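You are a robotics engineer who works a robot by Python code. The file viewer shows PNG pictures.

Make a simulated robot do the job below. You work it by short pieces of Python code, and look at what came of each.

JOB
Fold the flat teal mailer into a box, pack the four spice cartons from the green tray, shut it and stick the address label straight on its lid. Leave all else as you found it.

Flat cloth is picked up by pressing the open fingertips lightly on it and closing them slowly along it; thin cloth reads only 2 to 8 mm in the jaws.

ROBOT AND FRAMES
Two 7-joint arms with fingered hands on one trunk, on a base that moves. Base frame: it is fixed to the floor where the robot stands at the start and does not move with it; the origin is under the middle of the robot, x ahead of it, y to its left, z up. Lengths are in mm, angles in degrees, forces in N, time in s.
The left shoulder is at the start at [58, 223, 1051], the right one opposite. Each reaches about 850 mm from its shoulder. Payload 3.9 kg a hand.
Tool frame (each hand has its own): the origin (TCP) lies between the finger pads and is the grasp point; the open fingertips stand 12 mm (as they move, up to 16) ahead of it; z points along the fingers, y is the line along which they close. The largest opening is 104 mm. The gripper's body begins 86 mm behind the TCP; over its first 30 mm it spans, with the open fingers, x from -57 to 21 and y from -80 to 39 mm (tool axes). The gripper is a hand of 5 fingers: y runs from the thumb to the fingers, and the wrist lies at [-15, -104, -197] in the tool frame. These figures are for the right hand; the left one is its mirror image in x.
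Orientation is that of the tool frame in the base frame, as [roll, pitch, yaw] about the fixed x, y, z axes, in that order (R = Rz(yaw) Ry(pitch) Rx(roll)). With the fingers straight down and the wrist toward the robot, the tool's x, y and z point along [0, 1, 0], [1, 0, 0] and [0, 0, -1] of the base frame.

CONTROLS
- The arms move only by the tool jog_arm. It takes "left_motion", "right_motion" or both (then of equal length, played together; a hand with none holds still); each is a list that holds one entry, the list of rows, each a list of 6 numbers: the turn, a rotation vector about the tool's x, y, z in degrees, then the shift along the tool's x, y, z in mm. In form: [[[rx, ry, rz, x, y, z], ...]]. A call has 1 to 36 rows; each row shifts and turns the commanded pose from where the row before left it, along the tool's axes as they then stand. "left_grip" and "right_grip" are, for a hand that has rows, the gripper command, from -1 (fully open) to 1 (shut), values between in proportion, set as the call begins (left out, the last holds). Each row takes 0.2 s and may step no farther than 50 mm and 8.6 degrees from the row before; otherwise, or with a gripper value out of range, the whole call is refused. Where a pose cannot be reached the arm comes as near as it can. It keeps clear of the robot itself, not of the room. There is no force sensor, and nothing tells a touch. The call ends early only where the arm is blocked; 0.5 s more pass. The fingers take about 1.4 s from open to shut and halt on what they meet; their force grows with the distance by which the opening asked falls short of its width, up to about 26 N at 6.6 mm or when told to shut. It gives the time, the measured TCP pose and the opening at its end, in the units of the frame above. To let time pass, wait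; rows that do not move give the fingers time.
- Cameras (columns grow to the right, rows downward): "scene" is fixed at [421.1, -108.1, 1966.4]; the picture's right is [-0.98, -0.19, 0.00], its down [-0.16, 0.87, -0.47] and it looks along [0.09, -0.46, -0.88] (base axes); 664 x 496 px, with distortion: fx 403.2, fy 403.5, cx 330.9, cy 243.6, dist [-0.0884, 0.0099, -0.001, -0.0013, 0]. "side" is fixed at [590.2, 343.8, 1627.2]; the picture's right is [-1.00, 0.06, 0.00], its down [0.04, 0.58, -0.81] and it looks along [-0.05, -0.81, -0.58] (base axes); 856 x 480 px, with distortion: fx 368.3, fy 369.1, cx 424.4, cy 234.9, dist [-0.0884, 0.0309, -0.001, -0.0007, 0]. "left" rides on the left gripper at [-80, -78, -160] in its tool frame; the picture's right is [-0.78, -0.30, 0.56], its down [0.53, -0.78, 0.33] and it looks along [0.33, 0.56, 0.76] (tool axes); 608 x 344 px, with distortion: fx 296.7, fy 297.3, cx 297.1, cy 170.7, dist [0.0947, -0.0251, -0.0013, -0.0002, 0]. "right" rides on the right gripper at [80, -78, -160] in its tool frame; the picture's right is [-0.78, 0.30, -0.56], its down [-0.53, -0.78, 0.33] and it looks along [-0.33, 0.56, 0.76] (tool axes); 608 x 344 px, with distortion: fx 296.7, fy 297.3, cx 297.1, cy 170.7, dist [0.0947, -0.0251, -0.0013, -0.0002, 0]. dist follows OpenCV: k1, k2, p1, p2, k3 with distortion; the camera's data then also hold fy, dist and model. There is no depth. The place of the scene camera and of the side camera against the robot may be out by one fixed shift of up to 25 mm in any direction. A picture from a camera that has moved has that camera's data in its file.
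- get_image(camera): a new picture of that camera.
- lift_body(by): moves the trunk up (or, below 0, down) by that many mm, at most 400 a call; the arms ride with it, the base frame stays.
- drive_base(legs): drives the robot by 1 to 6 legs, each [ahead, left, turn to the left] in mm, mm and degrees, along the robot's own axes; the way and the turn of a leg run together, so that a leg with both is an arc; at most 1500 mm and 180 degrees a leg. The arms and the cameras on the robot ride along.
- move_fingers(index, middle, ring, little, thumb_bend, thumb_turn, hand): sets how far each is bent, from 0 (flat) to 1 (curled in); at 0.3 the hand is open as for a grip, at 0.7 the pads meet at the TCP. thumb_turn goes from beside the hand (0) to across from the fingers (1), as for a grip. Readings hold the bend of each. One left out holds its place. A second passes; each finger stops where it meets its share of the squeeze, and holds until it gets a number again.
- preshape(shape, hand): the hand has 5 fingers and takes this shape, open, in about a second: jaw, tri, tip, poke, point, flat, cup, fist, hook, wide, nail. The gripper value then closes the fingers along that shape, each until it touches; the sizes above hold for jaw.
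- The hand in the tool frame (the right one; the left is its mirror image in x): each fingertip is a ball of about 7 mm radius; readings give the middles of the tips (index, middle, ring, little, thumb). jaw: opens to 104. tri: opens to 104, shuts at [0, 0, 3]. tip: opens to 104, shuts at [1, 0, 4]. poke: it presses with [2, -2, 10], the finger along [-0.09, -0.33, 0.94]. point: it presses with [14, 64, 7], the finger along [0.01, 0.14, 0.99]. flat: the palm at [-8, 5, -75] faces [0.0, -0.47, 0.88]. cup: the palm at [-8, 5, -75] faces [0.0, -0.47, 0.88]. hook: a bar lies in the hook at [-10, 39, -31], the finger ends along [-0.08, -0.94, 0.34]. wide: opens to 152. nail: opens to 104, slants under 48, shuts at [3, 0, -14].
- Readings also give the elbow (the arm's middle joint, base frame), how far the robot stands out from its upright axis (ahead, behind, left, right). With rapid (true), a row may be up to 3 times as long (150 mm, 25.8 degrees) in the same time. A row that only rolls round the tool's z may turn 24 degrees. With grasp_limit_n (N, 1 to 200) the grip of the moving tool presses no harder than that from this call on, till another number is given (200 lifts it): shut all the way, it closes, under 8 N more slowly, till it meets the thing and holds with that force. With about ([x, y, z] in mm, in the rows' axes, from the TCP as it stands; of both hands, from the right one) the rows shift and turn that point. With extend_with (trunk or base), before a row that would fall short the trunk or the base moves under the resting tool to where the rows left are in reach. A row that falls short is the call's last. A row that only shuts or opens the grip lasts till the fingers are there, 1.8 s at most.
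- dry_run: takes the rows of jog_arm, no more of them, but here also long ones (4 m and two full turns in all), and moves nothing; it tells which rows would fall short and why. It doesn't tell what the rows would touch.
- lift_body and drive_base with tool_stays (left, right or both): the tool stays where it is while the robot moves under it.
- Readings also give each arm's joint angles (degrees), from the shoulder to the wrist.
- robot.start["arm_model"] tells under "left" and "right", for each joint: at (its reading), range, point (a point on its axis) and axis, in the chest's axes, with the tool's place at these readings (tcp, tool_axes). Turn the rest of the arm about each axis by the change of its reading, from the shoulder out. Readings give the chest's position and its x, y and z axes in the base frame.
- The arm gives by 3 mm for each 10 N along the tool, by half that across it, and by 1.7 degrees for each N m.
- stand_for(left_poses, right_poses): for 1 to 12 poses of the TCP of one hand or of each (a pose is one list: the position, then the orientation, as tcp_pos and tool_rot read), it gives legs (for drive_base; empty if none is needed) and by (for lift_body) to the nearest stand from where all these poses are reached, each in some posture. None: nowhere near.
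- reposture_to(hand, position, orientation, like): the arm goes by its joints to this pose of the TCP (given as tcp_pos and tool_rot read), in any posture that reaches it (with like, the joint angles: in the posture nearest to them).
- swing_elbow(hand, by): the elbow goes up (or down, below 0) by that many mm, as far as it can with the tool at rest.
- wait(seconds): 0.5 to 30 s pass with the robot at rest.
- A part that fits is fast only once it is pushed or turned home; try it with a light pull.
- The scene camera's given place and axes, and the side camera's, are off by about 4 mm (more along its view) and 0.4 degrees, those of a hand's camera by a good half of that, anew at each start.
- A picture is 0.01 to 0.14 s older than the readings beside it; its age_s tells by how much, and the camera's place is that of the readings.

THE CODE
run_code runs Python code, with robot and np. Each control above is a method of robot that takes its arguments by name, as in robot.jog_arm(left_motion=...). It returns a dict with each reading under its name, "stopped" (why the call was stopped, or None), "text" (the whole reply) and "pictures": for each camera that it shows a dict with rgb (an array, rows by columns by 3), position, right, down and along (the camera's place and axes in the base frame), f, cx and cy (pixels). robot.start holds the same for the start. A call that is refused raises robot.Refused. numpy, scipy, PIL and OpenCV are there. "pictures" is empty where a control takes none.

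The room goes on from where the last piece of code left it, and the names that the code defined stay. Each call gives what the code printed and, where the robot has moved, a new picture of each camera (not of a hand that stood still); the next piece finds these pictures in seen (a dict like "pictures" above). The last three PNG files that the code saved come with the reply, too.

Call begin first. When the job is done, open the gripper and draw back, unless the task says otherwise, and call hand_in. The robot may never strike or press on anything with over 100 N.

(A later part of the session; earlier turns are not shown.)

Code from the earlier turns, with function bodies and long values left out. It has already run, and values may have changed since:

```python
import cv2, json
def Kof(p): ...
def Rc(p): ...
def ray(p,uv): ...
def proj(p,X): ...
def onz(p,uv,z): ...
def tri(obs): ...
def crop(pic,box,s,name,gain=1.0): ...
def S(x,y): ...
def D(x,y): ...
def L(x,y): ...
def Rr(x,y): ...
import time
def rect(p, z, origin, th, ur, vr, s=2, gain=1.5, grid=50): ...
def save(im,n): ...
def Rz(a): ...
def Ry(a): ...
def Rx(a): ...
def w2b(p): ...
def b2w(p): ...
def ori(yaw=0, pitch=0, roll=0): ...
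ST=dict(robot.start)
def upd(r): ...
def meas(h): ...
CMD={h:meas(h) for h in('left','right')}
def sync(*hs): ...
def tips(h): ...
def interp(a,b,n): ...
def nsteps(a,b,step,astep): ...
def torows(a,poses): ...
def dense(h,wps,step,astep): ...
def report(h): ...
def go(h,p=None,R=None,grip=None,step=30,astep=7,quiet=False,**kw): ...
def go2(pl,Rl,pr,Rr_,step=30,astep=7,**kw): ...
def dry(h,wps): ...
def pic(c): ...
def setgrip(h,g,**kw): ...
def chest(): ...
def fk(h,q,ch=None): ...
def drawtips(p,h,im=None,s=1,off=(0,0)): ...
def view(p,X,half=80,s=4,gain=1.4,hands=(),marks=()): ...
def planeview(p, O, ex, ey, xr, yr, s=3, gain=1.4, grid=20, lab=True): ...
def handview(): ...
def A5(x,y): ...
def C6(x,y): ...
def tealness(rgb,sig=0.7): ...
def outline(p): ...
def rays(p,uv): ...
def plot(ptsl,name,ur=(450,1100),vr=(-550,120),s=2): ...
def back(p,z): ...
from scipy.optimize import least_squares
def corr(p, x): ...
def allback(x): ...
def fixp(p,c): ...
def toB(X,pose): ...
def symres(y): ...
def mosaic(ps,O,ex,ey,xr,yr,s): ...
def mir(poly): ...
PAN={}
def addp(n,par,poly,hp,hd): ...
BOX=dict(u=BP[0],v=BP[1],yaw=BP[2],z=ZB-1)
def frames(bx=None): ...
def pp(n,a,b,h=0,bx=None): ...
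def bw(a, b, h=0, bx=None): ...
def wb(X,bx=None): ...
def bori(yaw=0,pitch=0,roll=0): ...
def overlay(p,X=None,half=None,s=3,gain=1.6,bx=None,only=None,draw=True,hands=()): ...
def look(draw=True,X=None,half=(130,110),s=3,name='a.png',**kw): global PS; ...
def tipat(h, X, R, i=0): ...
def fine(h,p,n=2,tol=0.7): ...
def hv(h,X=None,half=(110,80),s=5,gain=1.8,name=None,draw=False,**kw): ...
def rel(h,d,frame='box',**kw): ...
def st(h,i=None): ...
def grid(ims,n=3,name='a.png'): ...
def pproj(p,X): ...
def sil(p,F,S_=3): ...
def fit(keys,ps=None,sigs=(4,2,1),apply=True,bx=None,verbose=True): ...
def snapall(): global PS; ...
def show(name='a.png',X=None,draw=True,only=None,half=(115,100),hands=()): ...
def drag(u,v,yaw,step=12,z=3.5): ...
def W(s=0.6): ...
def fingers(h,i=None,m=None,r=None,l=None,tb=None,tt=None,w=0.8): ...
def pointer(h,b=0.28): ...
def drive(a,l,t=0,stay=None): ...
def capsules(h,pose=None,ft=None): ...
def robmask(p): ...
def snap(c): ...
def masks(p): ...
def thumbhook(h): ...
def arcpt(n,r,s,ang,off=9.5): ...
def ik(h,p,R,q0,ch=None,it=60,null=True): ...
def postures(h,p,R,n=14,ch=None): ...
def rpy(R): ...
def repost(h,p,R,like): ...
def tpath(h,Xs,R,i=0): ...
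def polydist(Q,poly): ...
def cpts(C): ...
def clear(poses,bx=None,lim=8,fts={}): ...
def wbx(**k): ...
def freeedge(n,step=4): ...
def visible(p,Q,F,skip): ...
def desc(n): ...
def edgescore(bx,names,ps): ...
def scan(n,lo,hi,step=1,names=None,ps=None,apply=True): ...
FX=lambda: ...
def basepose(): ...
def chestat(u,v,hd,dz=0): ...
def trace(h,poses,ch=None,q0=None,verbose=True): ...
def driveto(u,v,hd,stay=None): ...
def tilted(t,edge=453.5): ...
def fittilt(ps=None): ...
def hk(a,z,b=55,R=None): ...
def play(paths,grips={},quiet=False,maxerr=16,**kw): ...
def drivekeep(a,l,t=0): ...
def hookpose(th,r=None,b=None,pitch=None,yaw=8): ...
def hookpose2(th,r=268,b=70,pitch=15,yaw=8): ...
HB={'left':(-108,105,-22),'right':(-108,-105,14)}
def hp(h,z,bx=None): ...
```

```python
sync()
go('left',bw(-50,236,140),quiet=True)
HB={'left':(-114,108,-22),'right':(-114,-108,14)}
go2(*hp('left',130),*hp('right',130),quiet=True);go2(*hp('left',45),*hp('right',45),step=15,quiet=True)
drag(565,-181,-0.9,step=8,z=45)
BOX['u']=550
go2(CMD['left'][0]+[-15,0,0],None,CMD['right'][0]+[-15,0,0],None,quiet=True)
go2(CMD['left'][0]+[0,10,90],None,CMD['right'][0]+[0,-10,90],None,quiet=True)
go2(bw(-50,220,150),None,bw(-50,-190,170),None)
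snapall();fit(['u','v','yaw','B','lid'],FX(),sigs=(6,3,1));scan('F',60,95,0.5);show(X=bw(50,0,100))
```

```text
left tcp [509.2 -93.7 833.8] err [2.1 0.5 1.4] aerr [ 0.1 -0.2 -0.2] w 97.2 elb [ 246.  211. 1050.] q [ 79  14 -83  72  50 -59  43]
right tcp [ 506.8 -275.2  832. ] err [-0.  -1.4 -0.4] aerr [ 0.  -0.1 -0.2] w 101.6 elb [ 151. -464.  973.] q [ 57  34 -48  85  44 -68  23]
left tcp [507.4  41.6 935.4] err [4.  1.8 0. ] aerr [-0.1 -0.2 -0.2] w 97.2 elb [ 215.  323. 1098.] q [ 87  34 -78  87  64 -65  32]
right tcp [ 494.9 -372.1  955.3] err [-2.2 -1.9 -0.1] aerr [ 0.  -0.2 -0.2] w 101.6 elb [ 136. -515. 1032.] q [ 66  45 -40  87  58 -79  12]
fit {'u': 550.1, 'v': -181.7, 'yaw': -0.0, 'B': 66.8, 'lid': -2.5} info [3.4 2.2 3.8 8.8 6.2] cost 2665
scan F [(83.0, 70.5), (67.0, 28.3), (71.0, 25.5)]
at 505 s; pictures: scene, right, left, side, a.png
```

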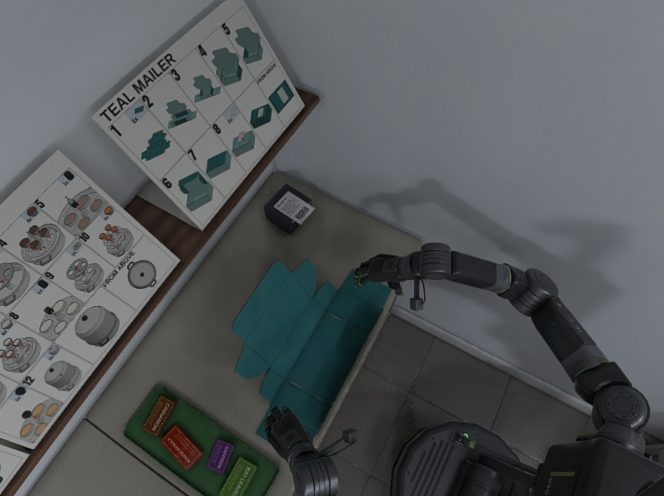

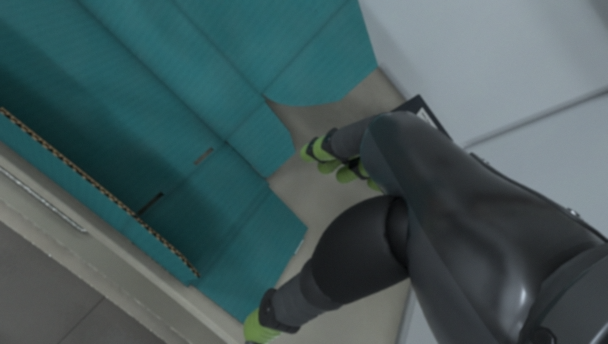

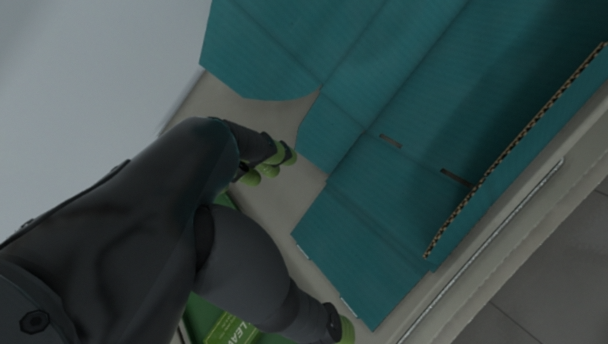

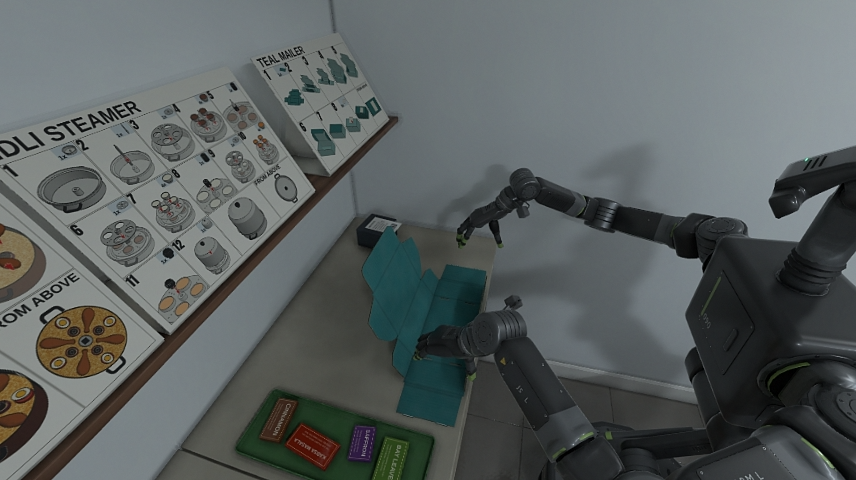

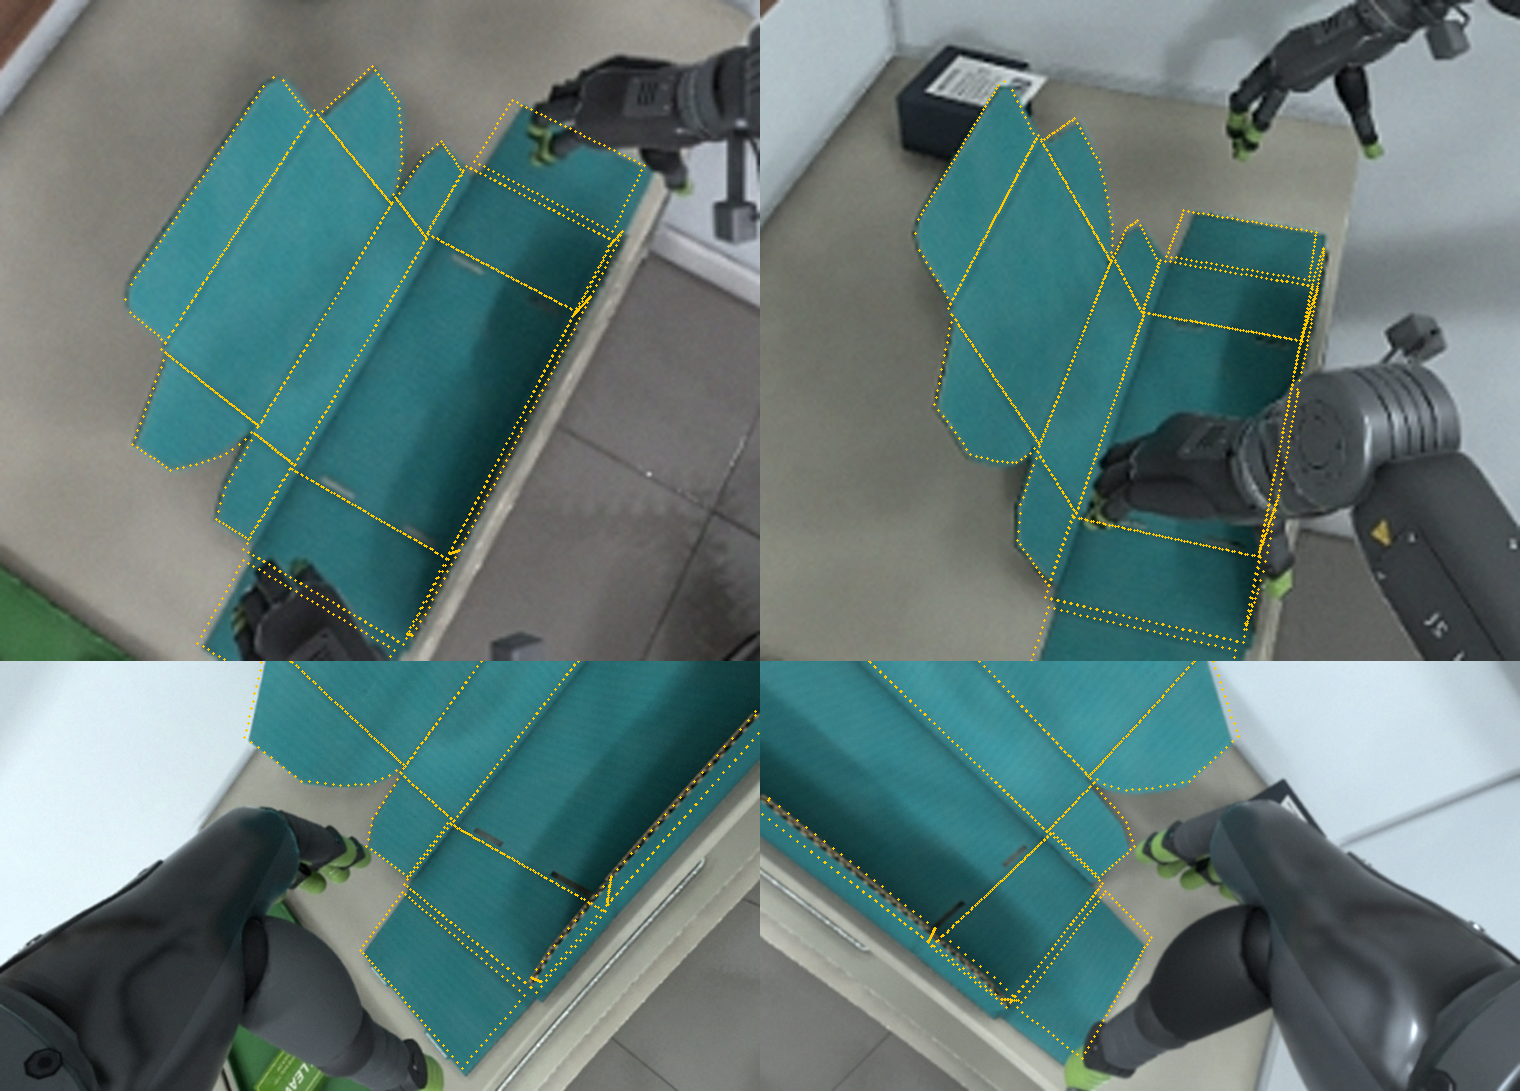

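```python
BOX['z']=783.9
EP={}
for n,d in PAN.items():
    V=d['poly'];Q=[];T_=[]
    for i in range(len(V)):
        A,B_=V[i],V[(i+1)%len(V)];k=int(np.linalg.norm(A-B_)/6)
        if k<1: continue
        Q+=list(A+(B_-A)*((np.arange(k)+.5)/k)[:,None]);T_+=[(B_-A)/np.linalg.norm(B_-A)]*k
    Q=np.array(Q);T_=np.array(T_)
    fr=np.ones(len(Q),bool) if n=='base' else np.linalg.norm(np.cross(Q-d['hp'],d['hd']),axis=1)>4
    for m,e in PAN.items():
        if e['par']==n: fr&=polydist(Q,e['poly'])>1
    if n=='base': fr[:]=False
    EP[n]=(Q,T_,fr)
def samp(img,q):
    return cv2.remap(img,q[...,0].astype(np.float32),q[...,1].astype(np.float32),cv2.INTER_LINEAR,borderMode=cv2.BORDER_REPLICATE)
def corresp(p,bx,Rpx):
    F=frames(bx);S_=sil(p,F,2);teal,known=masks(p);H,W_=teal.shape;o=b2w(p['position']);out=[]
    if 'br' not in p:
        lg=np.log(cv2.GaussianBlur(p['rgb'].astype(np.float32),(0,0),0.9)+8);p['br']=lg[...,0]-(lg[...,1]+lg[...,2])/2
    for n,(R,t) in F.items():
        Q,T_,fr=EP[n];sg=np.sign(((o-t)@R)[2]);Qf=Q+[0,0,1.5*sg];X=Qf@R.T+t
        uv,z=pproj(p,X);uv2,_=pproj(p,X+T_@R.T);tg=uv2-uv;ln=np.linalg.norm(tg,axis=1)+1e-9;nr=np.c_[-tg[:,1],tg[:,0]]/ln[:,None]
        ok=(z>40)&(uv[:,0]>4)&(uv[:,1]>4)&(uv[:,0]<W_-5)&(uv[:,1]<H-5)&(ln>0.25*p['f']/z)
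        if not ok.any(): continue
        ok[ok]&=visible(p,X[ok],F,n)
        if not ok.any(): continue
        I=np.where(ok)[0];w=np.clip(4*p['f']/z[I],2.5,9)[:,None]
        sa,sb=samp(S_,(uv[I]+nr[I]*w)[None])[0],samp(S_,(uv[I]-nr[I]*w)[None])[0]
        for j,i in enumerate(I):
            sc=p['f']/z[i];Rr_=max(3,Rpx*sc);ss=np.arange(-Rr_,Rr_+.01,max(0.5,sc/2))
            if abs(sa[j]-sb[j])>0.8:
                d=nr[i]*(1 if sb[j]>sa[j] else -1);q=(uv[i]+ss[:,None]*d)[None];tv=samp(teal,q)[0];kn=samp(known,q)[0]
                c=np.where((tv[:-1]>=0.5)&(tv[1:]<0.5)&(kn[:-1]>0.7)&(kn[np.minimum(np.arange(1,len(ss))+2,len(ss)-1)]>0.7))[0]
                if len(c):
                    s_=ss[c]+(ss[1]-ss[0])*(tv[c]-0.5)/(tv[c]-tv[c+1]);s_=s_[np.abs(s_).argmin()]
                    out.append((n,Qf[i],uv[i]+d*s_,d,sc))
            elif fr[i] and sa[j]>0.8 and sb[j]>0.8:
                um=pproj(p,(Q[i]@R.T+t)[None])[0][0];q=(um+ss[:,None]*nr[i])[None];k=max(2.0,2.8*sc)
                if p['rob'][int(np.clip(um[1],0,H-1)),int(np.clip(um[0],0,W_-1))]: continue
                tt=tg[i]/ln[i]*2.2*sc
                g=lambda q:(samp(p['br'],q)[0]+samp(p['br'],q+tt)[0]+samp(p['br'],q-tt)[0])/3
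                rv=g(q)-np.maximum(g(q+nr[i]*k),g(q-nr[i]*k));m=rv.argmax()
                if rv[m]>0.16 and 0<m<len(ss)-1: out.append((n,Q[i],um+nr[i]*ss[m],nr[i],sc))
    return out
def fit(keys,ps=None,Rs=(16,10,6,4,3),apply=True,bx=None,verbose=True,sigs=None):
    ps=ps or list(PS.values());bx=dict(bx or BOX);x=np.array([bx.get(k,0) for k in keys],float)
    for Rm in Rs:
        C=[]
        for p in ps:
            c=corresp(p,bx,Rm)
            for n in set(e[0] for e in c):
                e=[e for e in c if e[0]==n];C.append((p,n,*[np.array([v[k] for v in e]) for k in(1,2,3,4)]))
        x0=x.copy()
        def res(x):
            b=dict(bx);b.update(zip(keys,x));F=frames(b);o=[]
            for p,n,Q,tg,d,sc in C:
                uv,_=pproj(p,Q@F[n][0].T+F[n][1]);o.append(((uv-tg)*d).sum(1)/np.sqrt(0.5**2+(1.0*sc)**2))
            return np.concatenate(o+[(x-x0)*0.1])
        s=least_squares(res,x,loss='cauchy',f_scale=max(1,Rm/5),max_nfev=15);x=s.x;bx.update(zip(keys,x))
    sd=np.sqrt(np.diag(np.linalg.inv(s.jac.T@s.jac)))*3
    bx.update({k:round(float(v),1) for k,v in zip(keys,x)})
    if verbose: print('fit',' '.join('%s=%.1f(%.1f)'%(k,bx[k],e) for k,e in zip(keys,sd)),'n',len(s.fun),'med',round(float(np.median(np.abs(s.fun))),2))
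    if apply: BOX.update(bx)
    return bx
t0=time.time();fit(['u','v','yaw','F','B','lid','tuck']);print(time.time()-t0)
fit(['u','v','yaw','F','B','lid','tuck'],FX(),apply=False);fit(['u','v','yaw','F','B','lid'],[PS['left'],PS['right']],apply=False);show(X=bw(50,0,100))
```

```text
fit u=541.0(0.4) v=-180.0(0.5) yaw=-0.8(0.1) F=92.0(0.6) B=56.1(1.1) lid=10.4(1.8) tuck=-4.8(2.5) n 1003 med 0.7
7.162750720977783
fit u=545.2(0.6) v=-179.9(0.7) yaw=-0.6(0.1) F=88.5(0.7) B=60.0(1.1) lid=6.4(1.8) tuck=-3.7(2.2) n 741 med 0.45
fit u=540.3(0.3) v=-179.9(0.8) yaw=-0.9(0.1) F=89.4(0.4) B=56.2(4.7) lid=10.3(8.6) n 349 med 0.47
at 505 s; pictures: a.png
```

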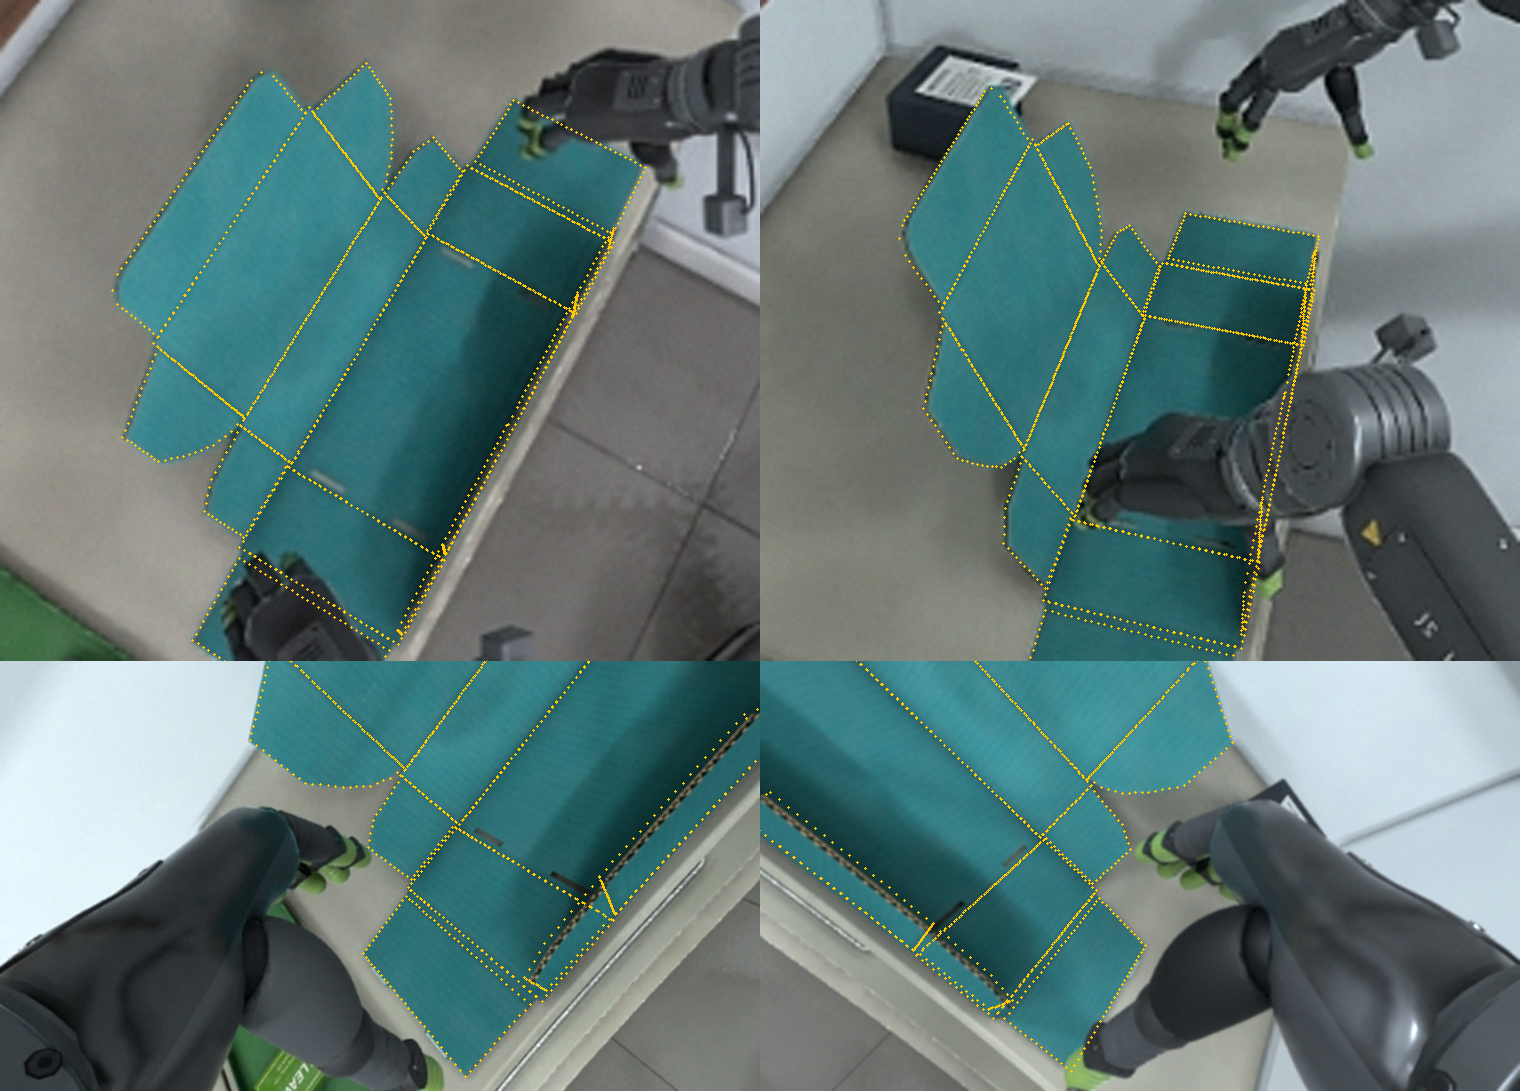

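```python
BOX.update(u=540.5,F=89,B=57,lid=9,tuck=-3)
upd(robot.preshape(shape='hook',hand='right'));W(0.8);fingers('right',l=1,tb=0.25,tt=1,w=0.6);fingers('right',l=1,tb=0.25,tt=1,w=0.5);print(ST['right_fingertips'])
HI=np.array(ST['right_fingertips'][0])
def bstate(B_):
    k=np.clip((B_-57)/40,0,1);return wbx(B=B_,lid=9+14*k,dR=10*k)
def dusthook(B_,off=8.5,up=0):
    R_=bori(12,np.interp(B_,[57,100,130],[0,10,0]))
    return pp('dR',152.5+94+up,-138,-off,bstate(B_))-R_@HI,R_
RL=bori(-18,0);PL=(bw(0,240,6),RL)
print('in',clear({'right':dusthook(57,22,75)},lim=10),'|',clear({'right':dusthook(57,22,0)},lim=10))
for B_ in(57,80,100,115,128): print(B_,clear({'left':PL,'right':dusthook(B_)},bstate(B_),lim=12))
for bp in((-60,-50,2),):
    ch=chestat(*bp);trace('right',[dusthook(57,22,75)]+[dusthook(t) for t in(57,90,110,128)],ch);trace('left',[PL],ch)
```

```text
[[8.6, 33.1, -17.4], [-11.3, 37.0, -10.0], [-28.5, 31.9, -15.9], [-41.3, -10.7, -66.9], [0.3, -64.2, -0.2]]
in  | r.f0-dR:-1 r.f3-dR:4 r.palm-dR:5 r.f1-dR:6
57 l.f0-oL:10 l.f0-sL:3 l.f0-iL:-4 l.f2-iL:-1 l.f1-iL:-6 l.th-iL:-6 l.f0-table:0 l.f2-table:3 l.f1-table:0 l.th-table:-1 r.f0-dR:-7 r.f3-dR:7 r.f2-dR:5 r.f1-dR:-1 HANDS cam-cam:288
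80 l.f0-oL:10 l.f0-sL:3 l.f0-iL:-4 l.f2-iL:-1 l.f1-iL:-6 l.th-iL:-6 l.f0-table:0 l.f2-table:3 l.f1-table:0 l.th-table:-1 r.f3-dR:6 r.f2-dR:9 r.f0-dR:0 r.palm-dR:10 r.f1-dR:8 HANDS cam-cam:269
100 l.f0-oL:10 l.f0-sL:3 l.f0-iL:-4 l.f2-iL:-1 l.f1-iL:-6 l.th-iL:-6 l.f0-table:0 l.f2-table:3 l.f1-table:0 l.th-table:-1 r.f0-dR:-1 r.f2-dR:10 r.f1-dR:6 HANDS cam-cam:261
115 l.f0-oL:10 l.f0-sL:3 l.f0-iL:-4 l.f2-iL:-1 l.f1-iL:-6 l.th-iL:-6 l.f0-table:0 l.f2-table:3 l.f1-table:0 l.th-table:-1 r.f0-dR:-1 r.f2-dR:8 r.f1-dR:2 HANDS cam-cam:259
128 l.f0-oL:10 l.f0-sL:3 l.f0-iL:-4 l.f2-iL:-1 l.f1-iL:-6 l.th-iL:-6 l.f0-table:0 l.f2-table:3 l.f1-table:0 l.th-table:-1 r.f0-dR:-1 r.f2-dR:7 r.f1-dR:0 HANDS cam-cam:256
right [ 92.  18. -48.  19.  57. -64. -14.] e 14 1 m 17 elb [ 302. -344. 1129.]
right [ 79.  29. -51.  44.  59. -64.  -1.] e 0 0 m 42 elb [ 274. -405. 1064.]
right [ 66.  54. -53.  93.  57. -62.  25.] e 0 0 m 51 elb [ 176. -521. 1043.]
right [ 61.  63. -55. 106.  55. -60.  33.] e 0 0 m 38 elb [ 135. -550. 1050.]
right [ 60.  66. -59. 111.  56. -62.  36.] e 0 0 m 33 elb [ 120. -559. 1055.]
left [ 68.  27. -74.  80.  47. -57.  35.] e 0 0 m 50 elb [ 232.  318. 1002.]
at 514 s; pictures: scene, right, side
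```

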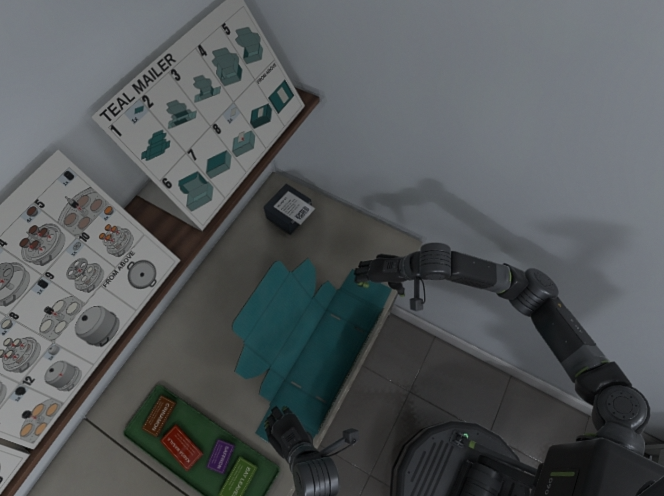

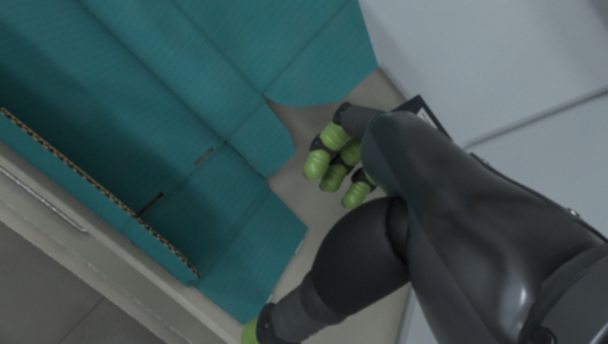

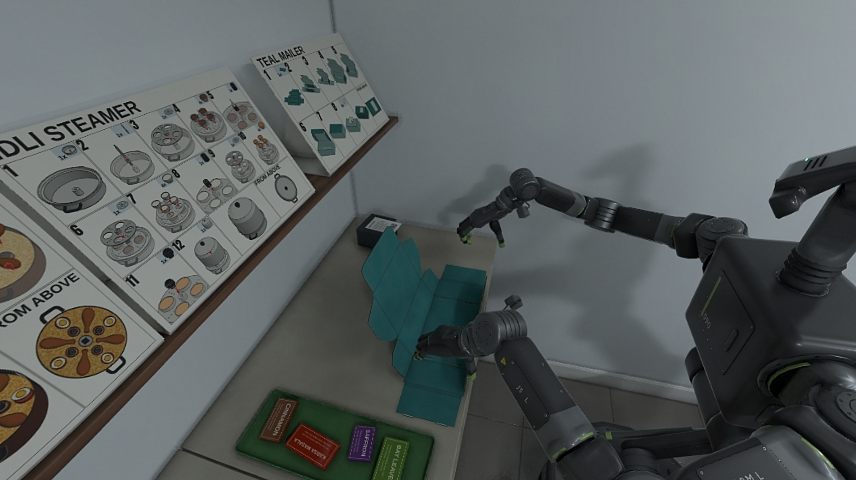

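```python
driveto(-50,-30,2,'both')
snapall();fit(['u','v','yaw','F','B','lid'],[PS['left'],PS['right']]);fit(['u','v','yaw','F','B','lid'],FX(),apply=False)
BOX.update(B=57,lid=9)
RL=bori(-18,0)
go('left',bw(0,240,60),RL,quiet=True);go('left',bw(0,240,14),RL,step=12,quiet=True);go('left',bw(0,240,-4),RL,step=4);st('left')
p,R_=dusthook(57,20,12)
go('right',bw(40,-235,190),R_,quiet=True);go('right',p+[0,-85,0],R_,quiet=True);go('right',p,R_,step=12);st('right')
snapall();show(X=bw(50,0,100))
```

```text
drive None [-50.5 -32.    2.1]
fit u=540.1(0.3) v=-181.2(0.6) yaw=-0.3(0.1) F=89.3(0.5) B=55.9(3.1) lid=10.8(6.6) n 363 med 0.45
fit u=545.1(0.6) v=-180.0(0.7) yaw=-0.6(0.1) F=88.5(0.7) B=60.1(1.0) lid=6.2(1.3) n 724 med 0.49
left tcp [542.4  60.  792.6] err [ 1.   1.2 11.2] aerr [-0.4 -1.6  0.1] w 95.9 elb [ 247.  335. 1019.] q [ 73  27 -83  82  45 -54  44]
left err [ 1.   1.2 11.2] tip [[ 54.8 218.1   6.2]
 [ 60.  233.8   6. ]
 [ 64.8 248.6   9.3]
 [ 67.  264.7  27.9]
 [-56.3 259.9   4.7]] bend [0.3, 0.31, 0.3, 0.31, 0.35, 0.97]
right tcp [ 687.9 -334.1  920. ] err [0.2 1.1 0.6] aerr [ 0.1 -0.2  0.1] w 83.6 elb [ 286. -374. 1069.] q [ 80  26 -44  37  55 -65  -9]
right err [0.2 1.1 0.6] tip [[ 179.1 -136.9  152.1]
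 [ 187.2 -155.5  144.7]
 [ 184.6 -172.9  150.2]
 [ 146.6 -194.9  201.4]
 [  85.8 -165.3  134.6]] bend [0.59, 0.53, 0.58, 1.0, 0.36, 0.97]
at 532 s; pictures: scene, right, left, side, a.png
```

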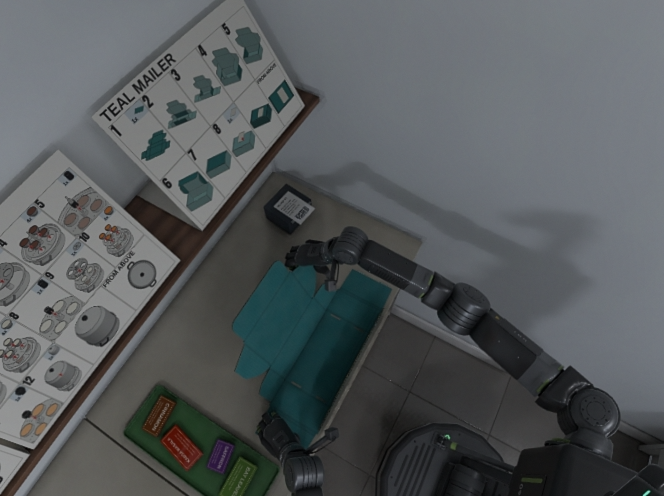

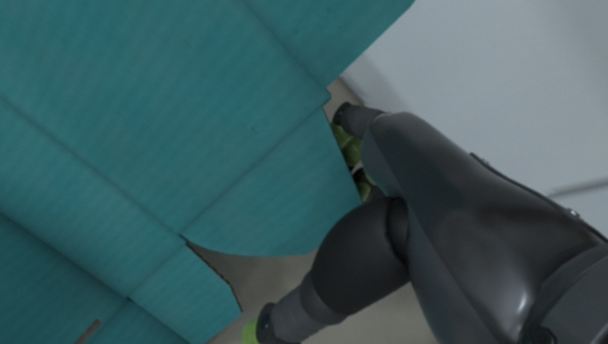

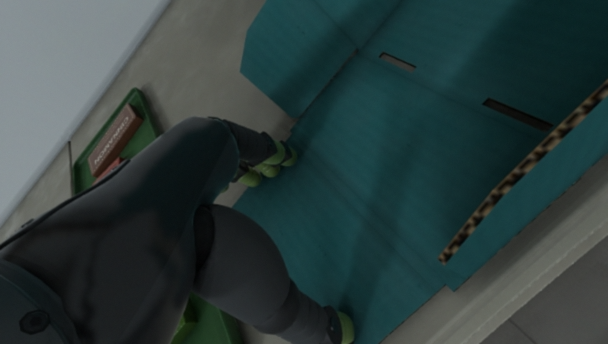

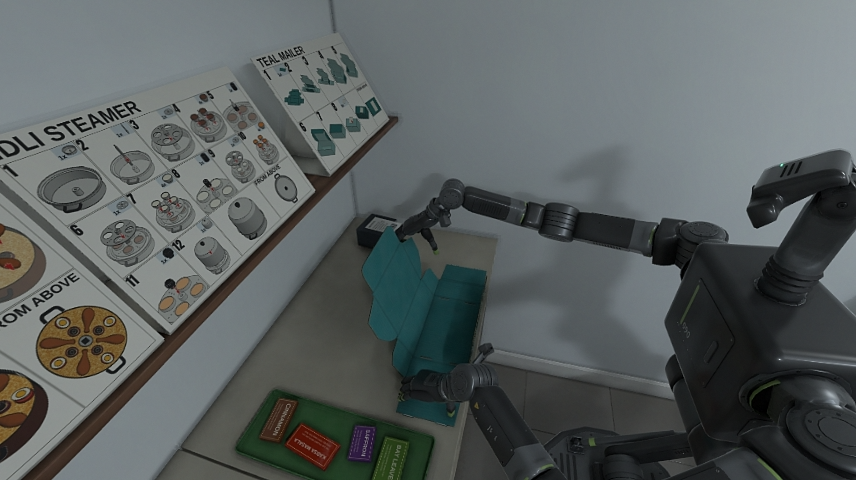

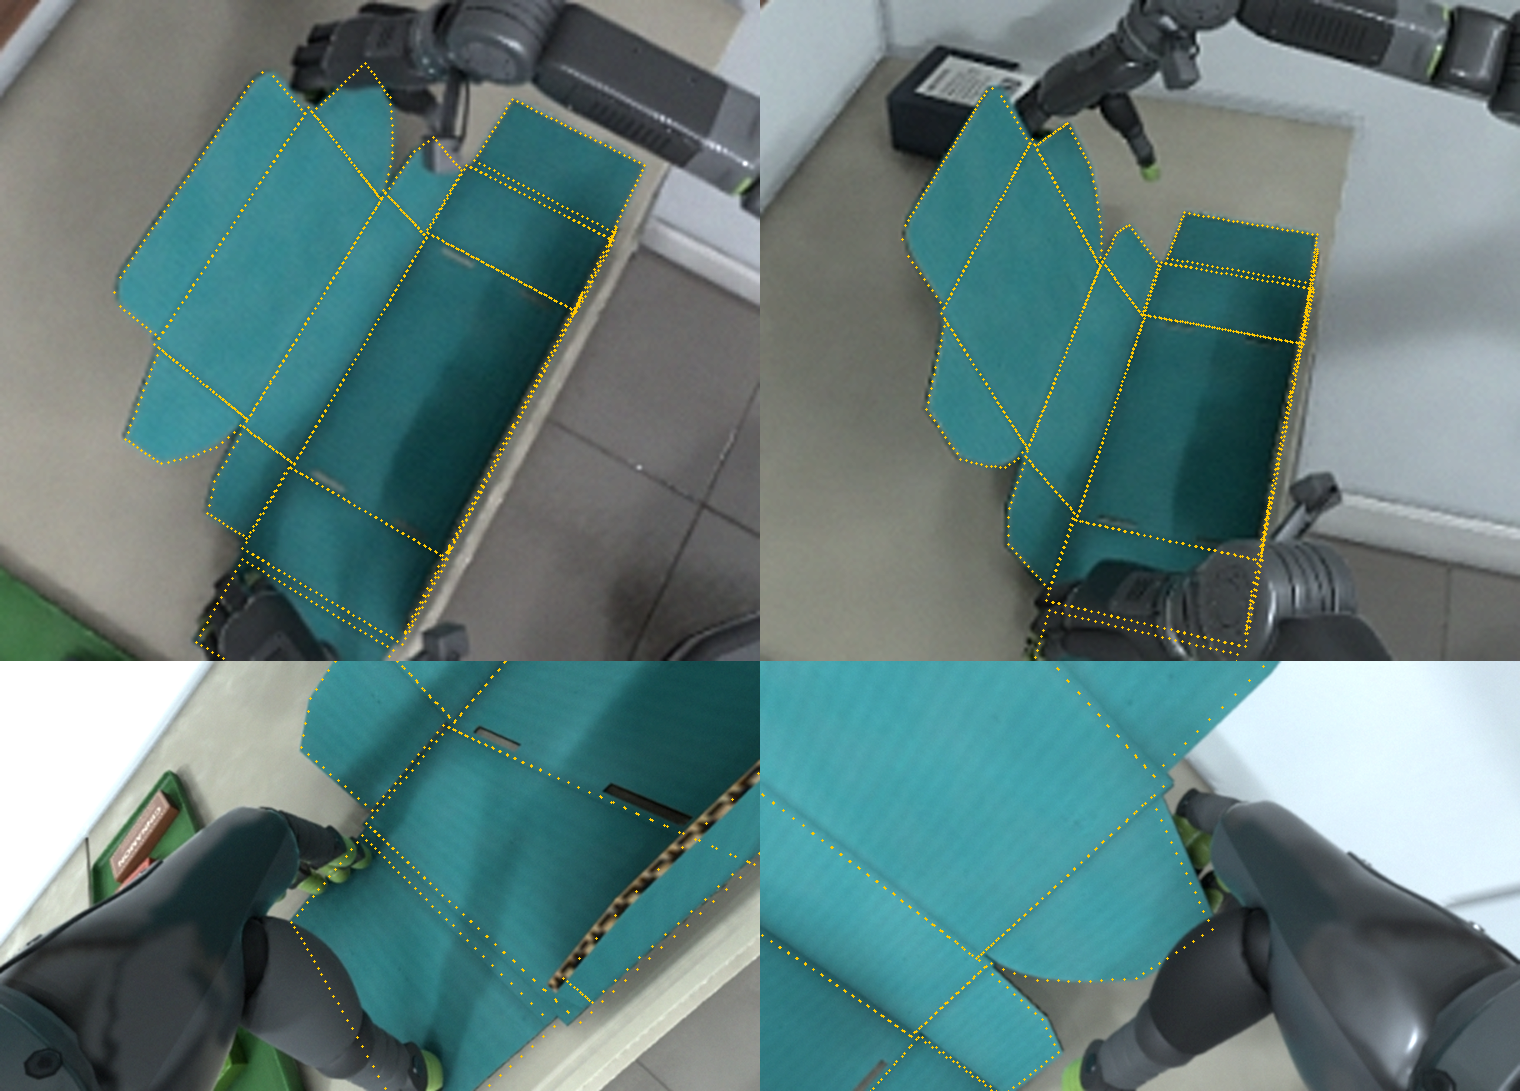

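```python
fit(['u','v','yaw','B','lid'])
play({'right':[dusthook(t,8.5,10) for t in np.arange(57,101,3.)]});st('left',0)
BOX.update(bstate(99));snapall();fit(['u','v','yaw','B','lid','dR']);show(X=bw(30,0,100))
```

```text
fit u=545.3(0.4) v=-179.7(0.7) yaw=-0.7(0.2) B=60.1(1.0) lid=6.1(1.3) n 715 med 0.55
right tcp [ 528.3 -331.6  926.3] err [ 0.2  1.5 -0.5] aerr [ 0.2 -0.3 -0.3] w 84.3 elb [ 145. -513. 1005.] q [ 50  56 -34 102  52 -66  23]
left err [ 1.9 -0.  11. ] tip [ 48.9 215.8   5.8] bend [0.3, 0.3, 0.3, 0.31, 0.38, 0.97]
fit u=543.1(0.5) v=-179.6(0.8) yaw=-0.2(0.2) B=101.2(0.6) lid=20.0(0.7) dR=5.5(1.7) n 1039 med 0.89
at 539 s; pictures: scene, right, side, a.png
```

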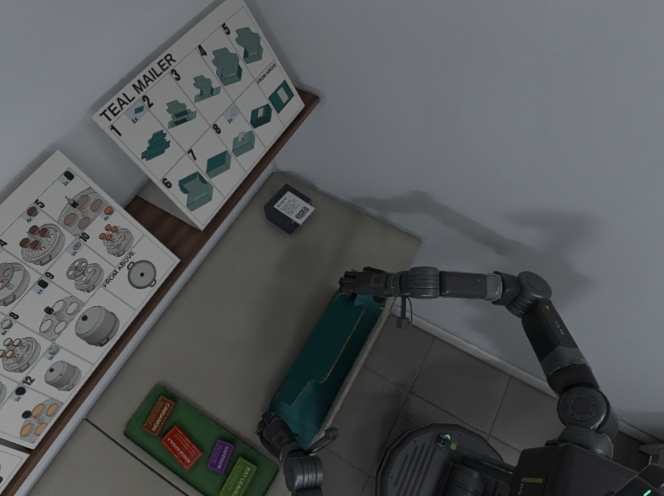

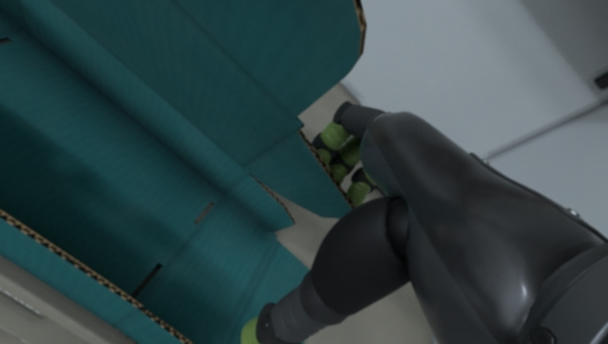

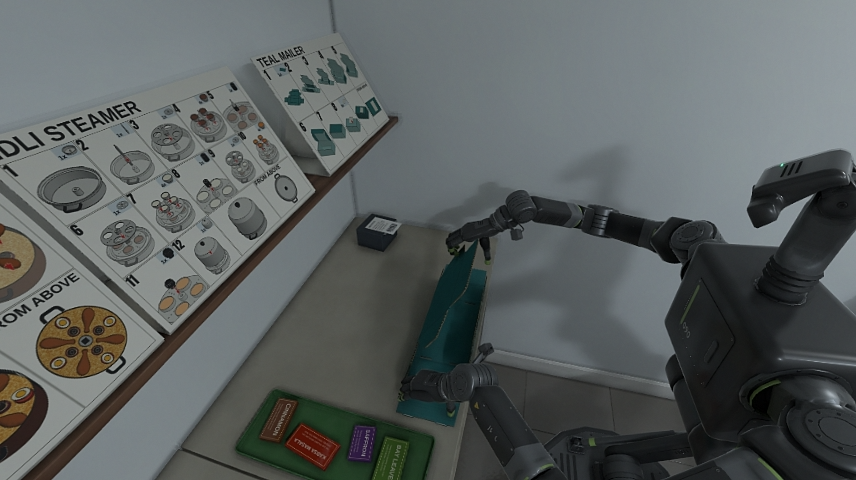

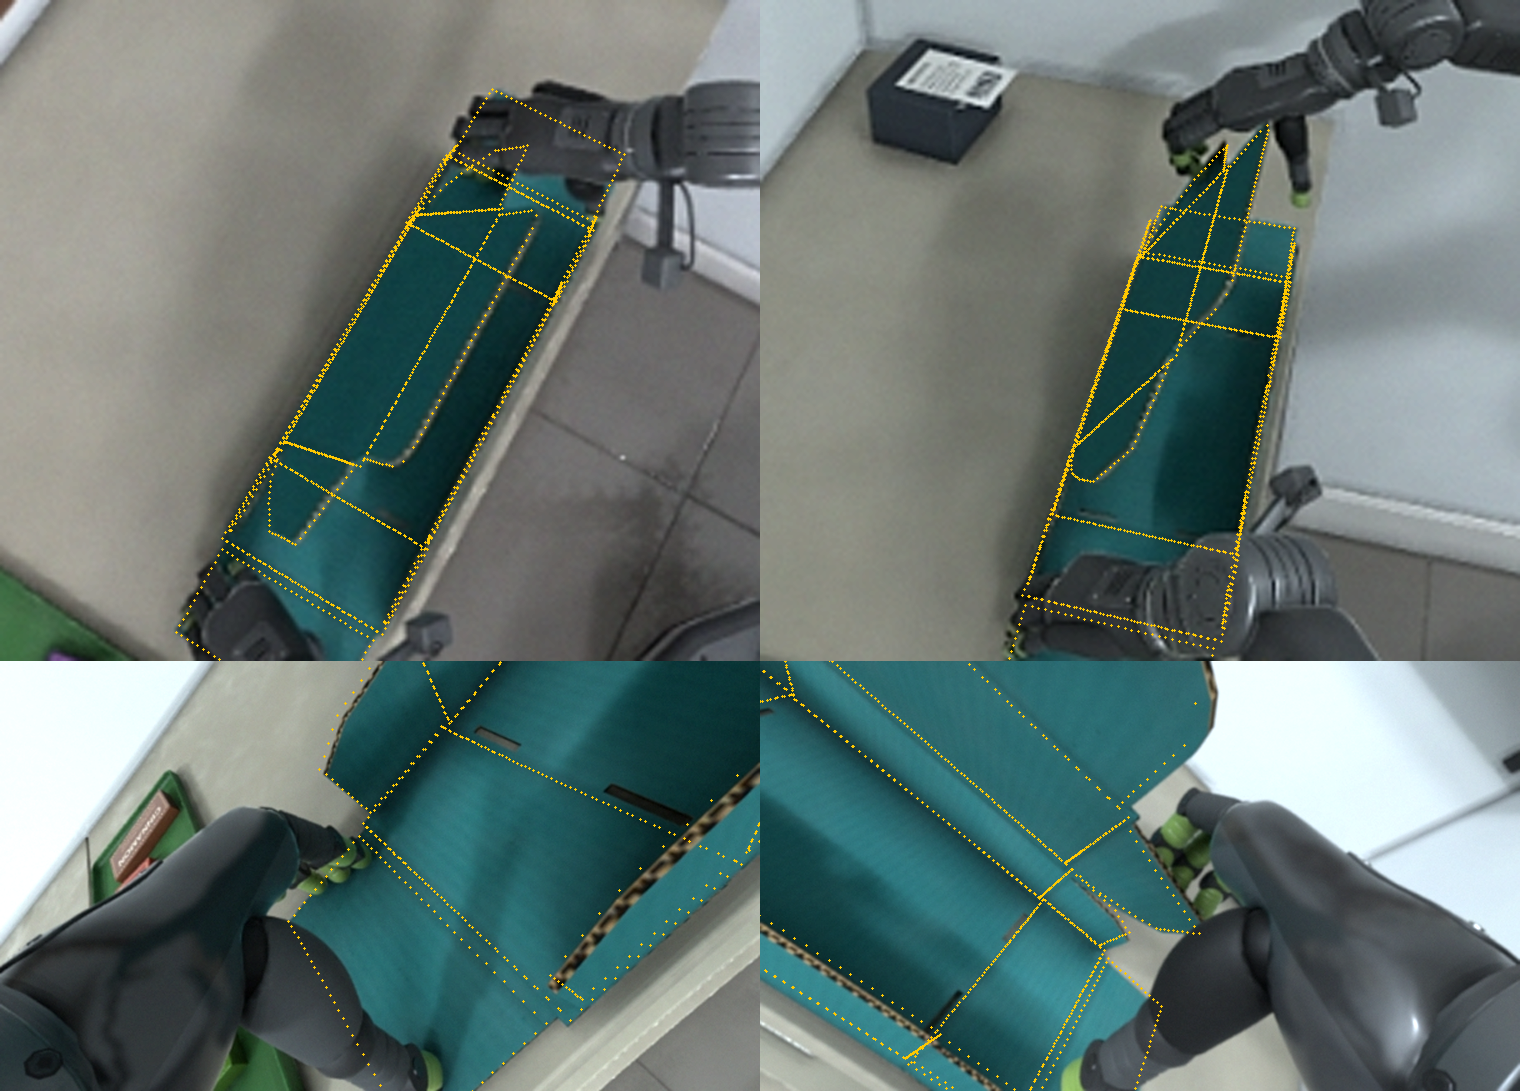

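```python
import inspect
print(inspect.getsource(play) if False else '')
r=play({'right':[dusthook(t,8.5,10) for t in np.arange(102,129,3.)]})
report()
snapall()
print(BOX)
show()
```

```text
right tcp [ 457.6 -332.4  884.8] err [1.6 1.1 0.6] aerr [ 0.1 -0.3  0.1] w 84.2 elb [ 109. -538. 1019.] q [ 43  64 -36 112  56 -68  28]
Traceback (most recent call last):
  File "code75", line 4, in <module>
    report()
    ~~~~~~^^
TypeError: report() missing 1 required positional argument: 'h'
at 543 s; pictures: scene, right, side
```

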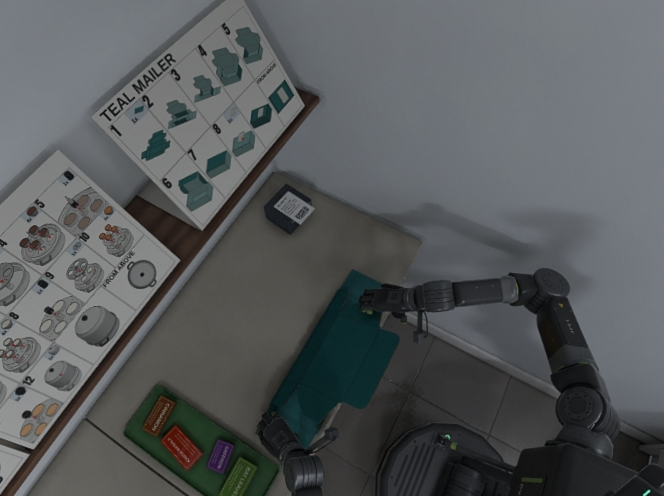

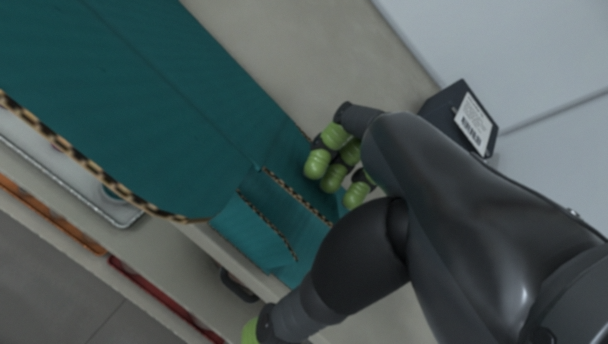

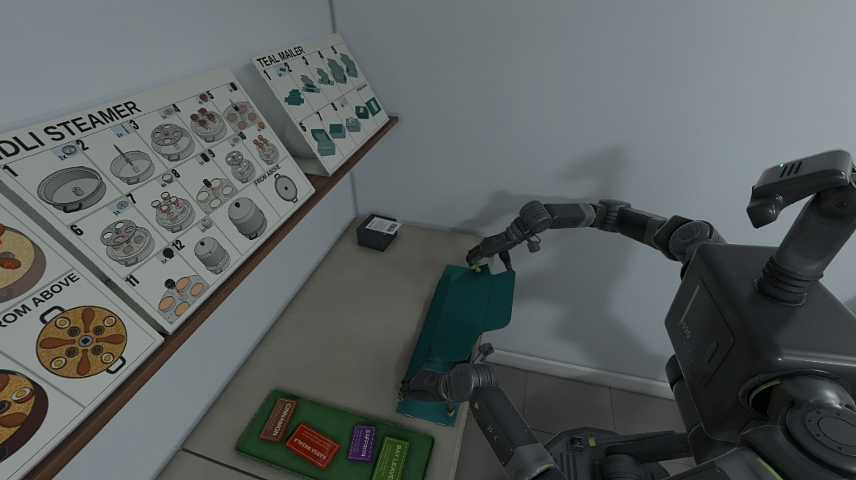

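```python
report('left');report('right')
snapall()
print(BOX)
bx=bstate(126); print(bx)
try:
    BOX.update({k:bx[k] for k in ['B','lid','dR']})
except Exception as e: print(e)
r=fit(['B','lid','tuck','dR','dL'])
print(r)
show()
```

```text
left tcp [543.4  58.6 792.5] err [ 2.  -0.2 11.1] aerr [-0.5 -1.4 -0.2] w 94.6 elb [ 248.  335. 1024.] q [ 73  27 -83  82  46 -54  44]
right tcp [ 457.6 -332.4  884.8] err [1.6 1.1 0.6] aerr [ 0.1 -0.3  0.1] w 84.2 elb [ 109. -538. 1019.] q [ 43  64 -36 112  56 -68  28]
{'u': 543.1, 'v': -179.6, 'yaw': -0.2, 'z': 783.9, 'F': 89.3, 'eFL': 0, 'eFR': 0, 'tp': 0, 'B': 101.2, 'lid': 20.0, 'tuck': -3, 'dR': 5.5}
{'u': 543.1, 'v': -179.6, 'yaw': -0.2, 'z': 783.9, 'F': 89.3, 'eFL': 0, 'eFR': 0, 'tp': 0, 'B': 126, 'lid': np.float64(23.0), 'tuck': -3, 'dR': np.float64(10.0)}
fit B=129.6(0.5) lid=18.0(1.0) tuck=3.9(2.9) dR=5.4(2.9) dL=1.6(2.3) n 648 med 0.67
{'u': 543.1, 'v': -179.6, 'yaw': -0.2, 'z': 783.9, 'F': 89.3, 'eFL': 0, 'eFR': 0, 'tp': 0, 'B': 129.6, 'lid': 18.0, 'tuck': 3.9, 'dR': 5.4, 'dL': 1.6}
at 545 s; pictures: a.png
```

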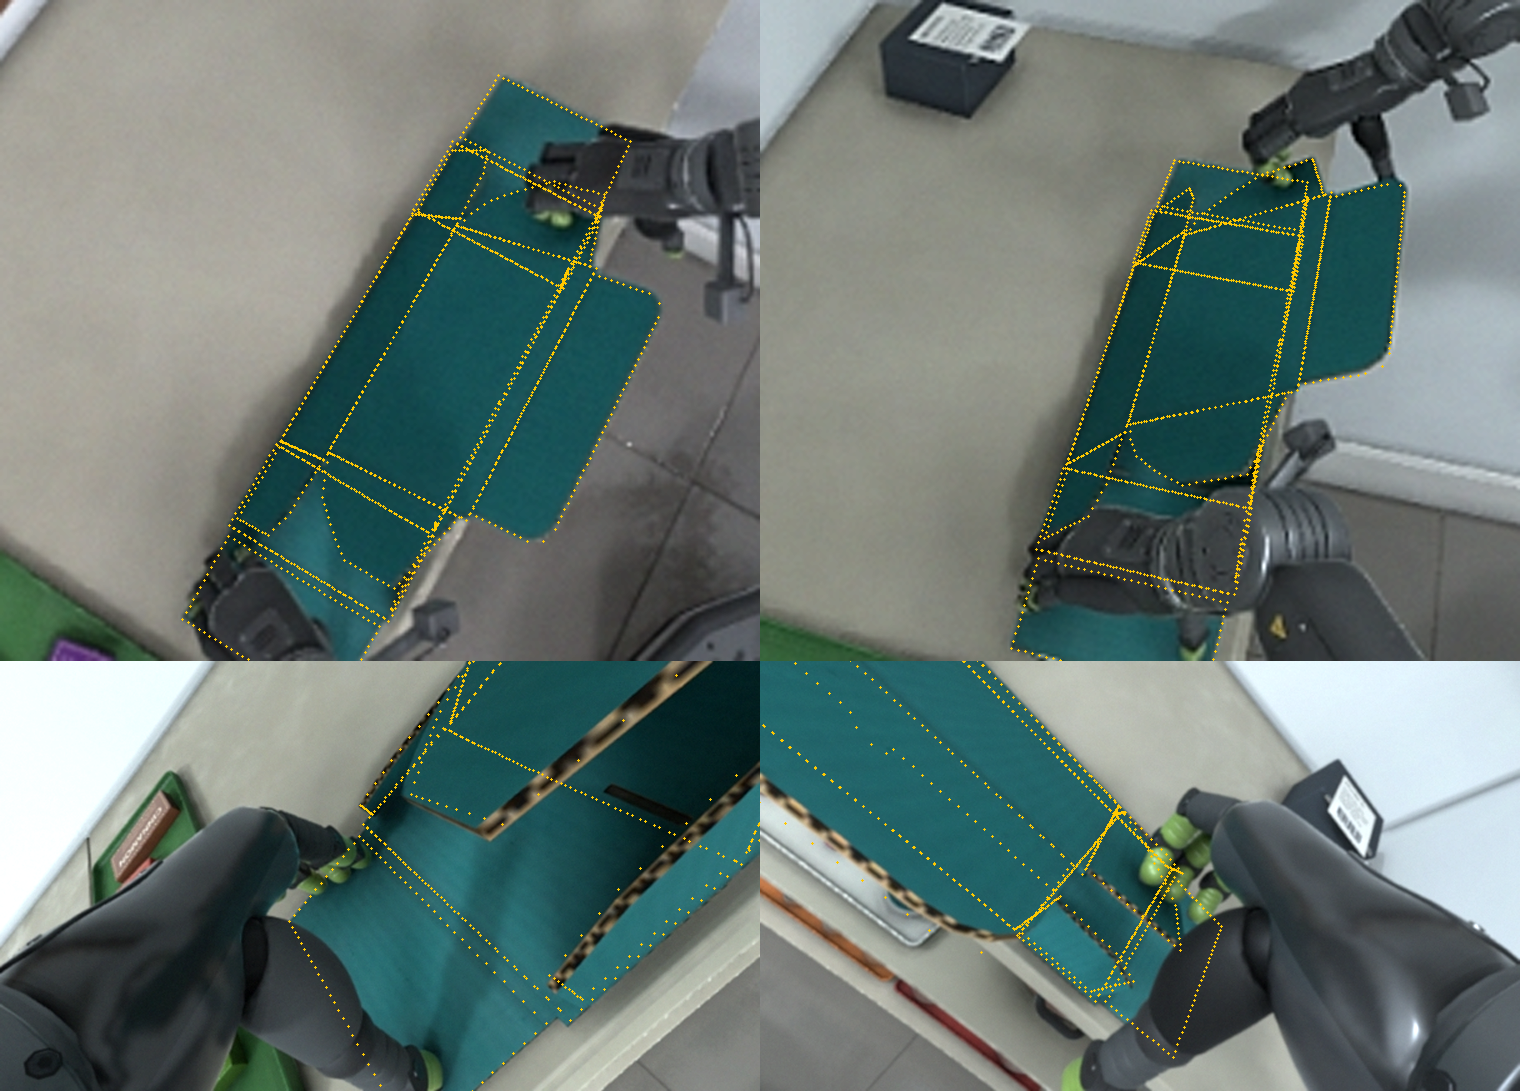

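```python
r=play({'right':[dusthook(t,o,10) for t,o in [(123,10),(120,12),(116,14),(112,16),(108,18),(104,20),(100,20),(96,20),(92,20),(88,20),(84,20),(80,20),(76,20),(72,20)]]})
W(1)
snapall()
BOX.update(B=90,lid=10,dR=2)
print(scan('B',70,110,3))
r=fit(['B','lid','tuck','dR','dL'])
show()
```

```text
right tcp [ 639.1 -334.   940.4] err [1.5 0.2 0.5] aerr [ 0.1 -0.5  0.2] w 83.8 elb [ 246. -431. 1032.] q [ 70  38 -41  66  54 -70   4]
scan B [(88.0, 33.7), (70.0, 14.7)]
None
fit B=89.6(1.2) lid=7.4(1.9) tuck=4.6(1.5) dR=2.3(2.3) dL=2.1(1.8) n 795 med 0.93
at 552 s; pictures: scene, right, side, a.png
```

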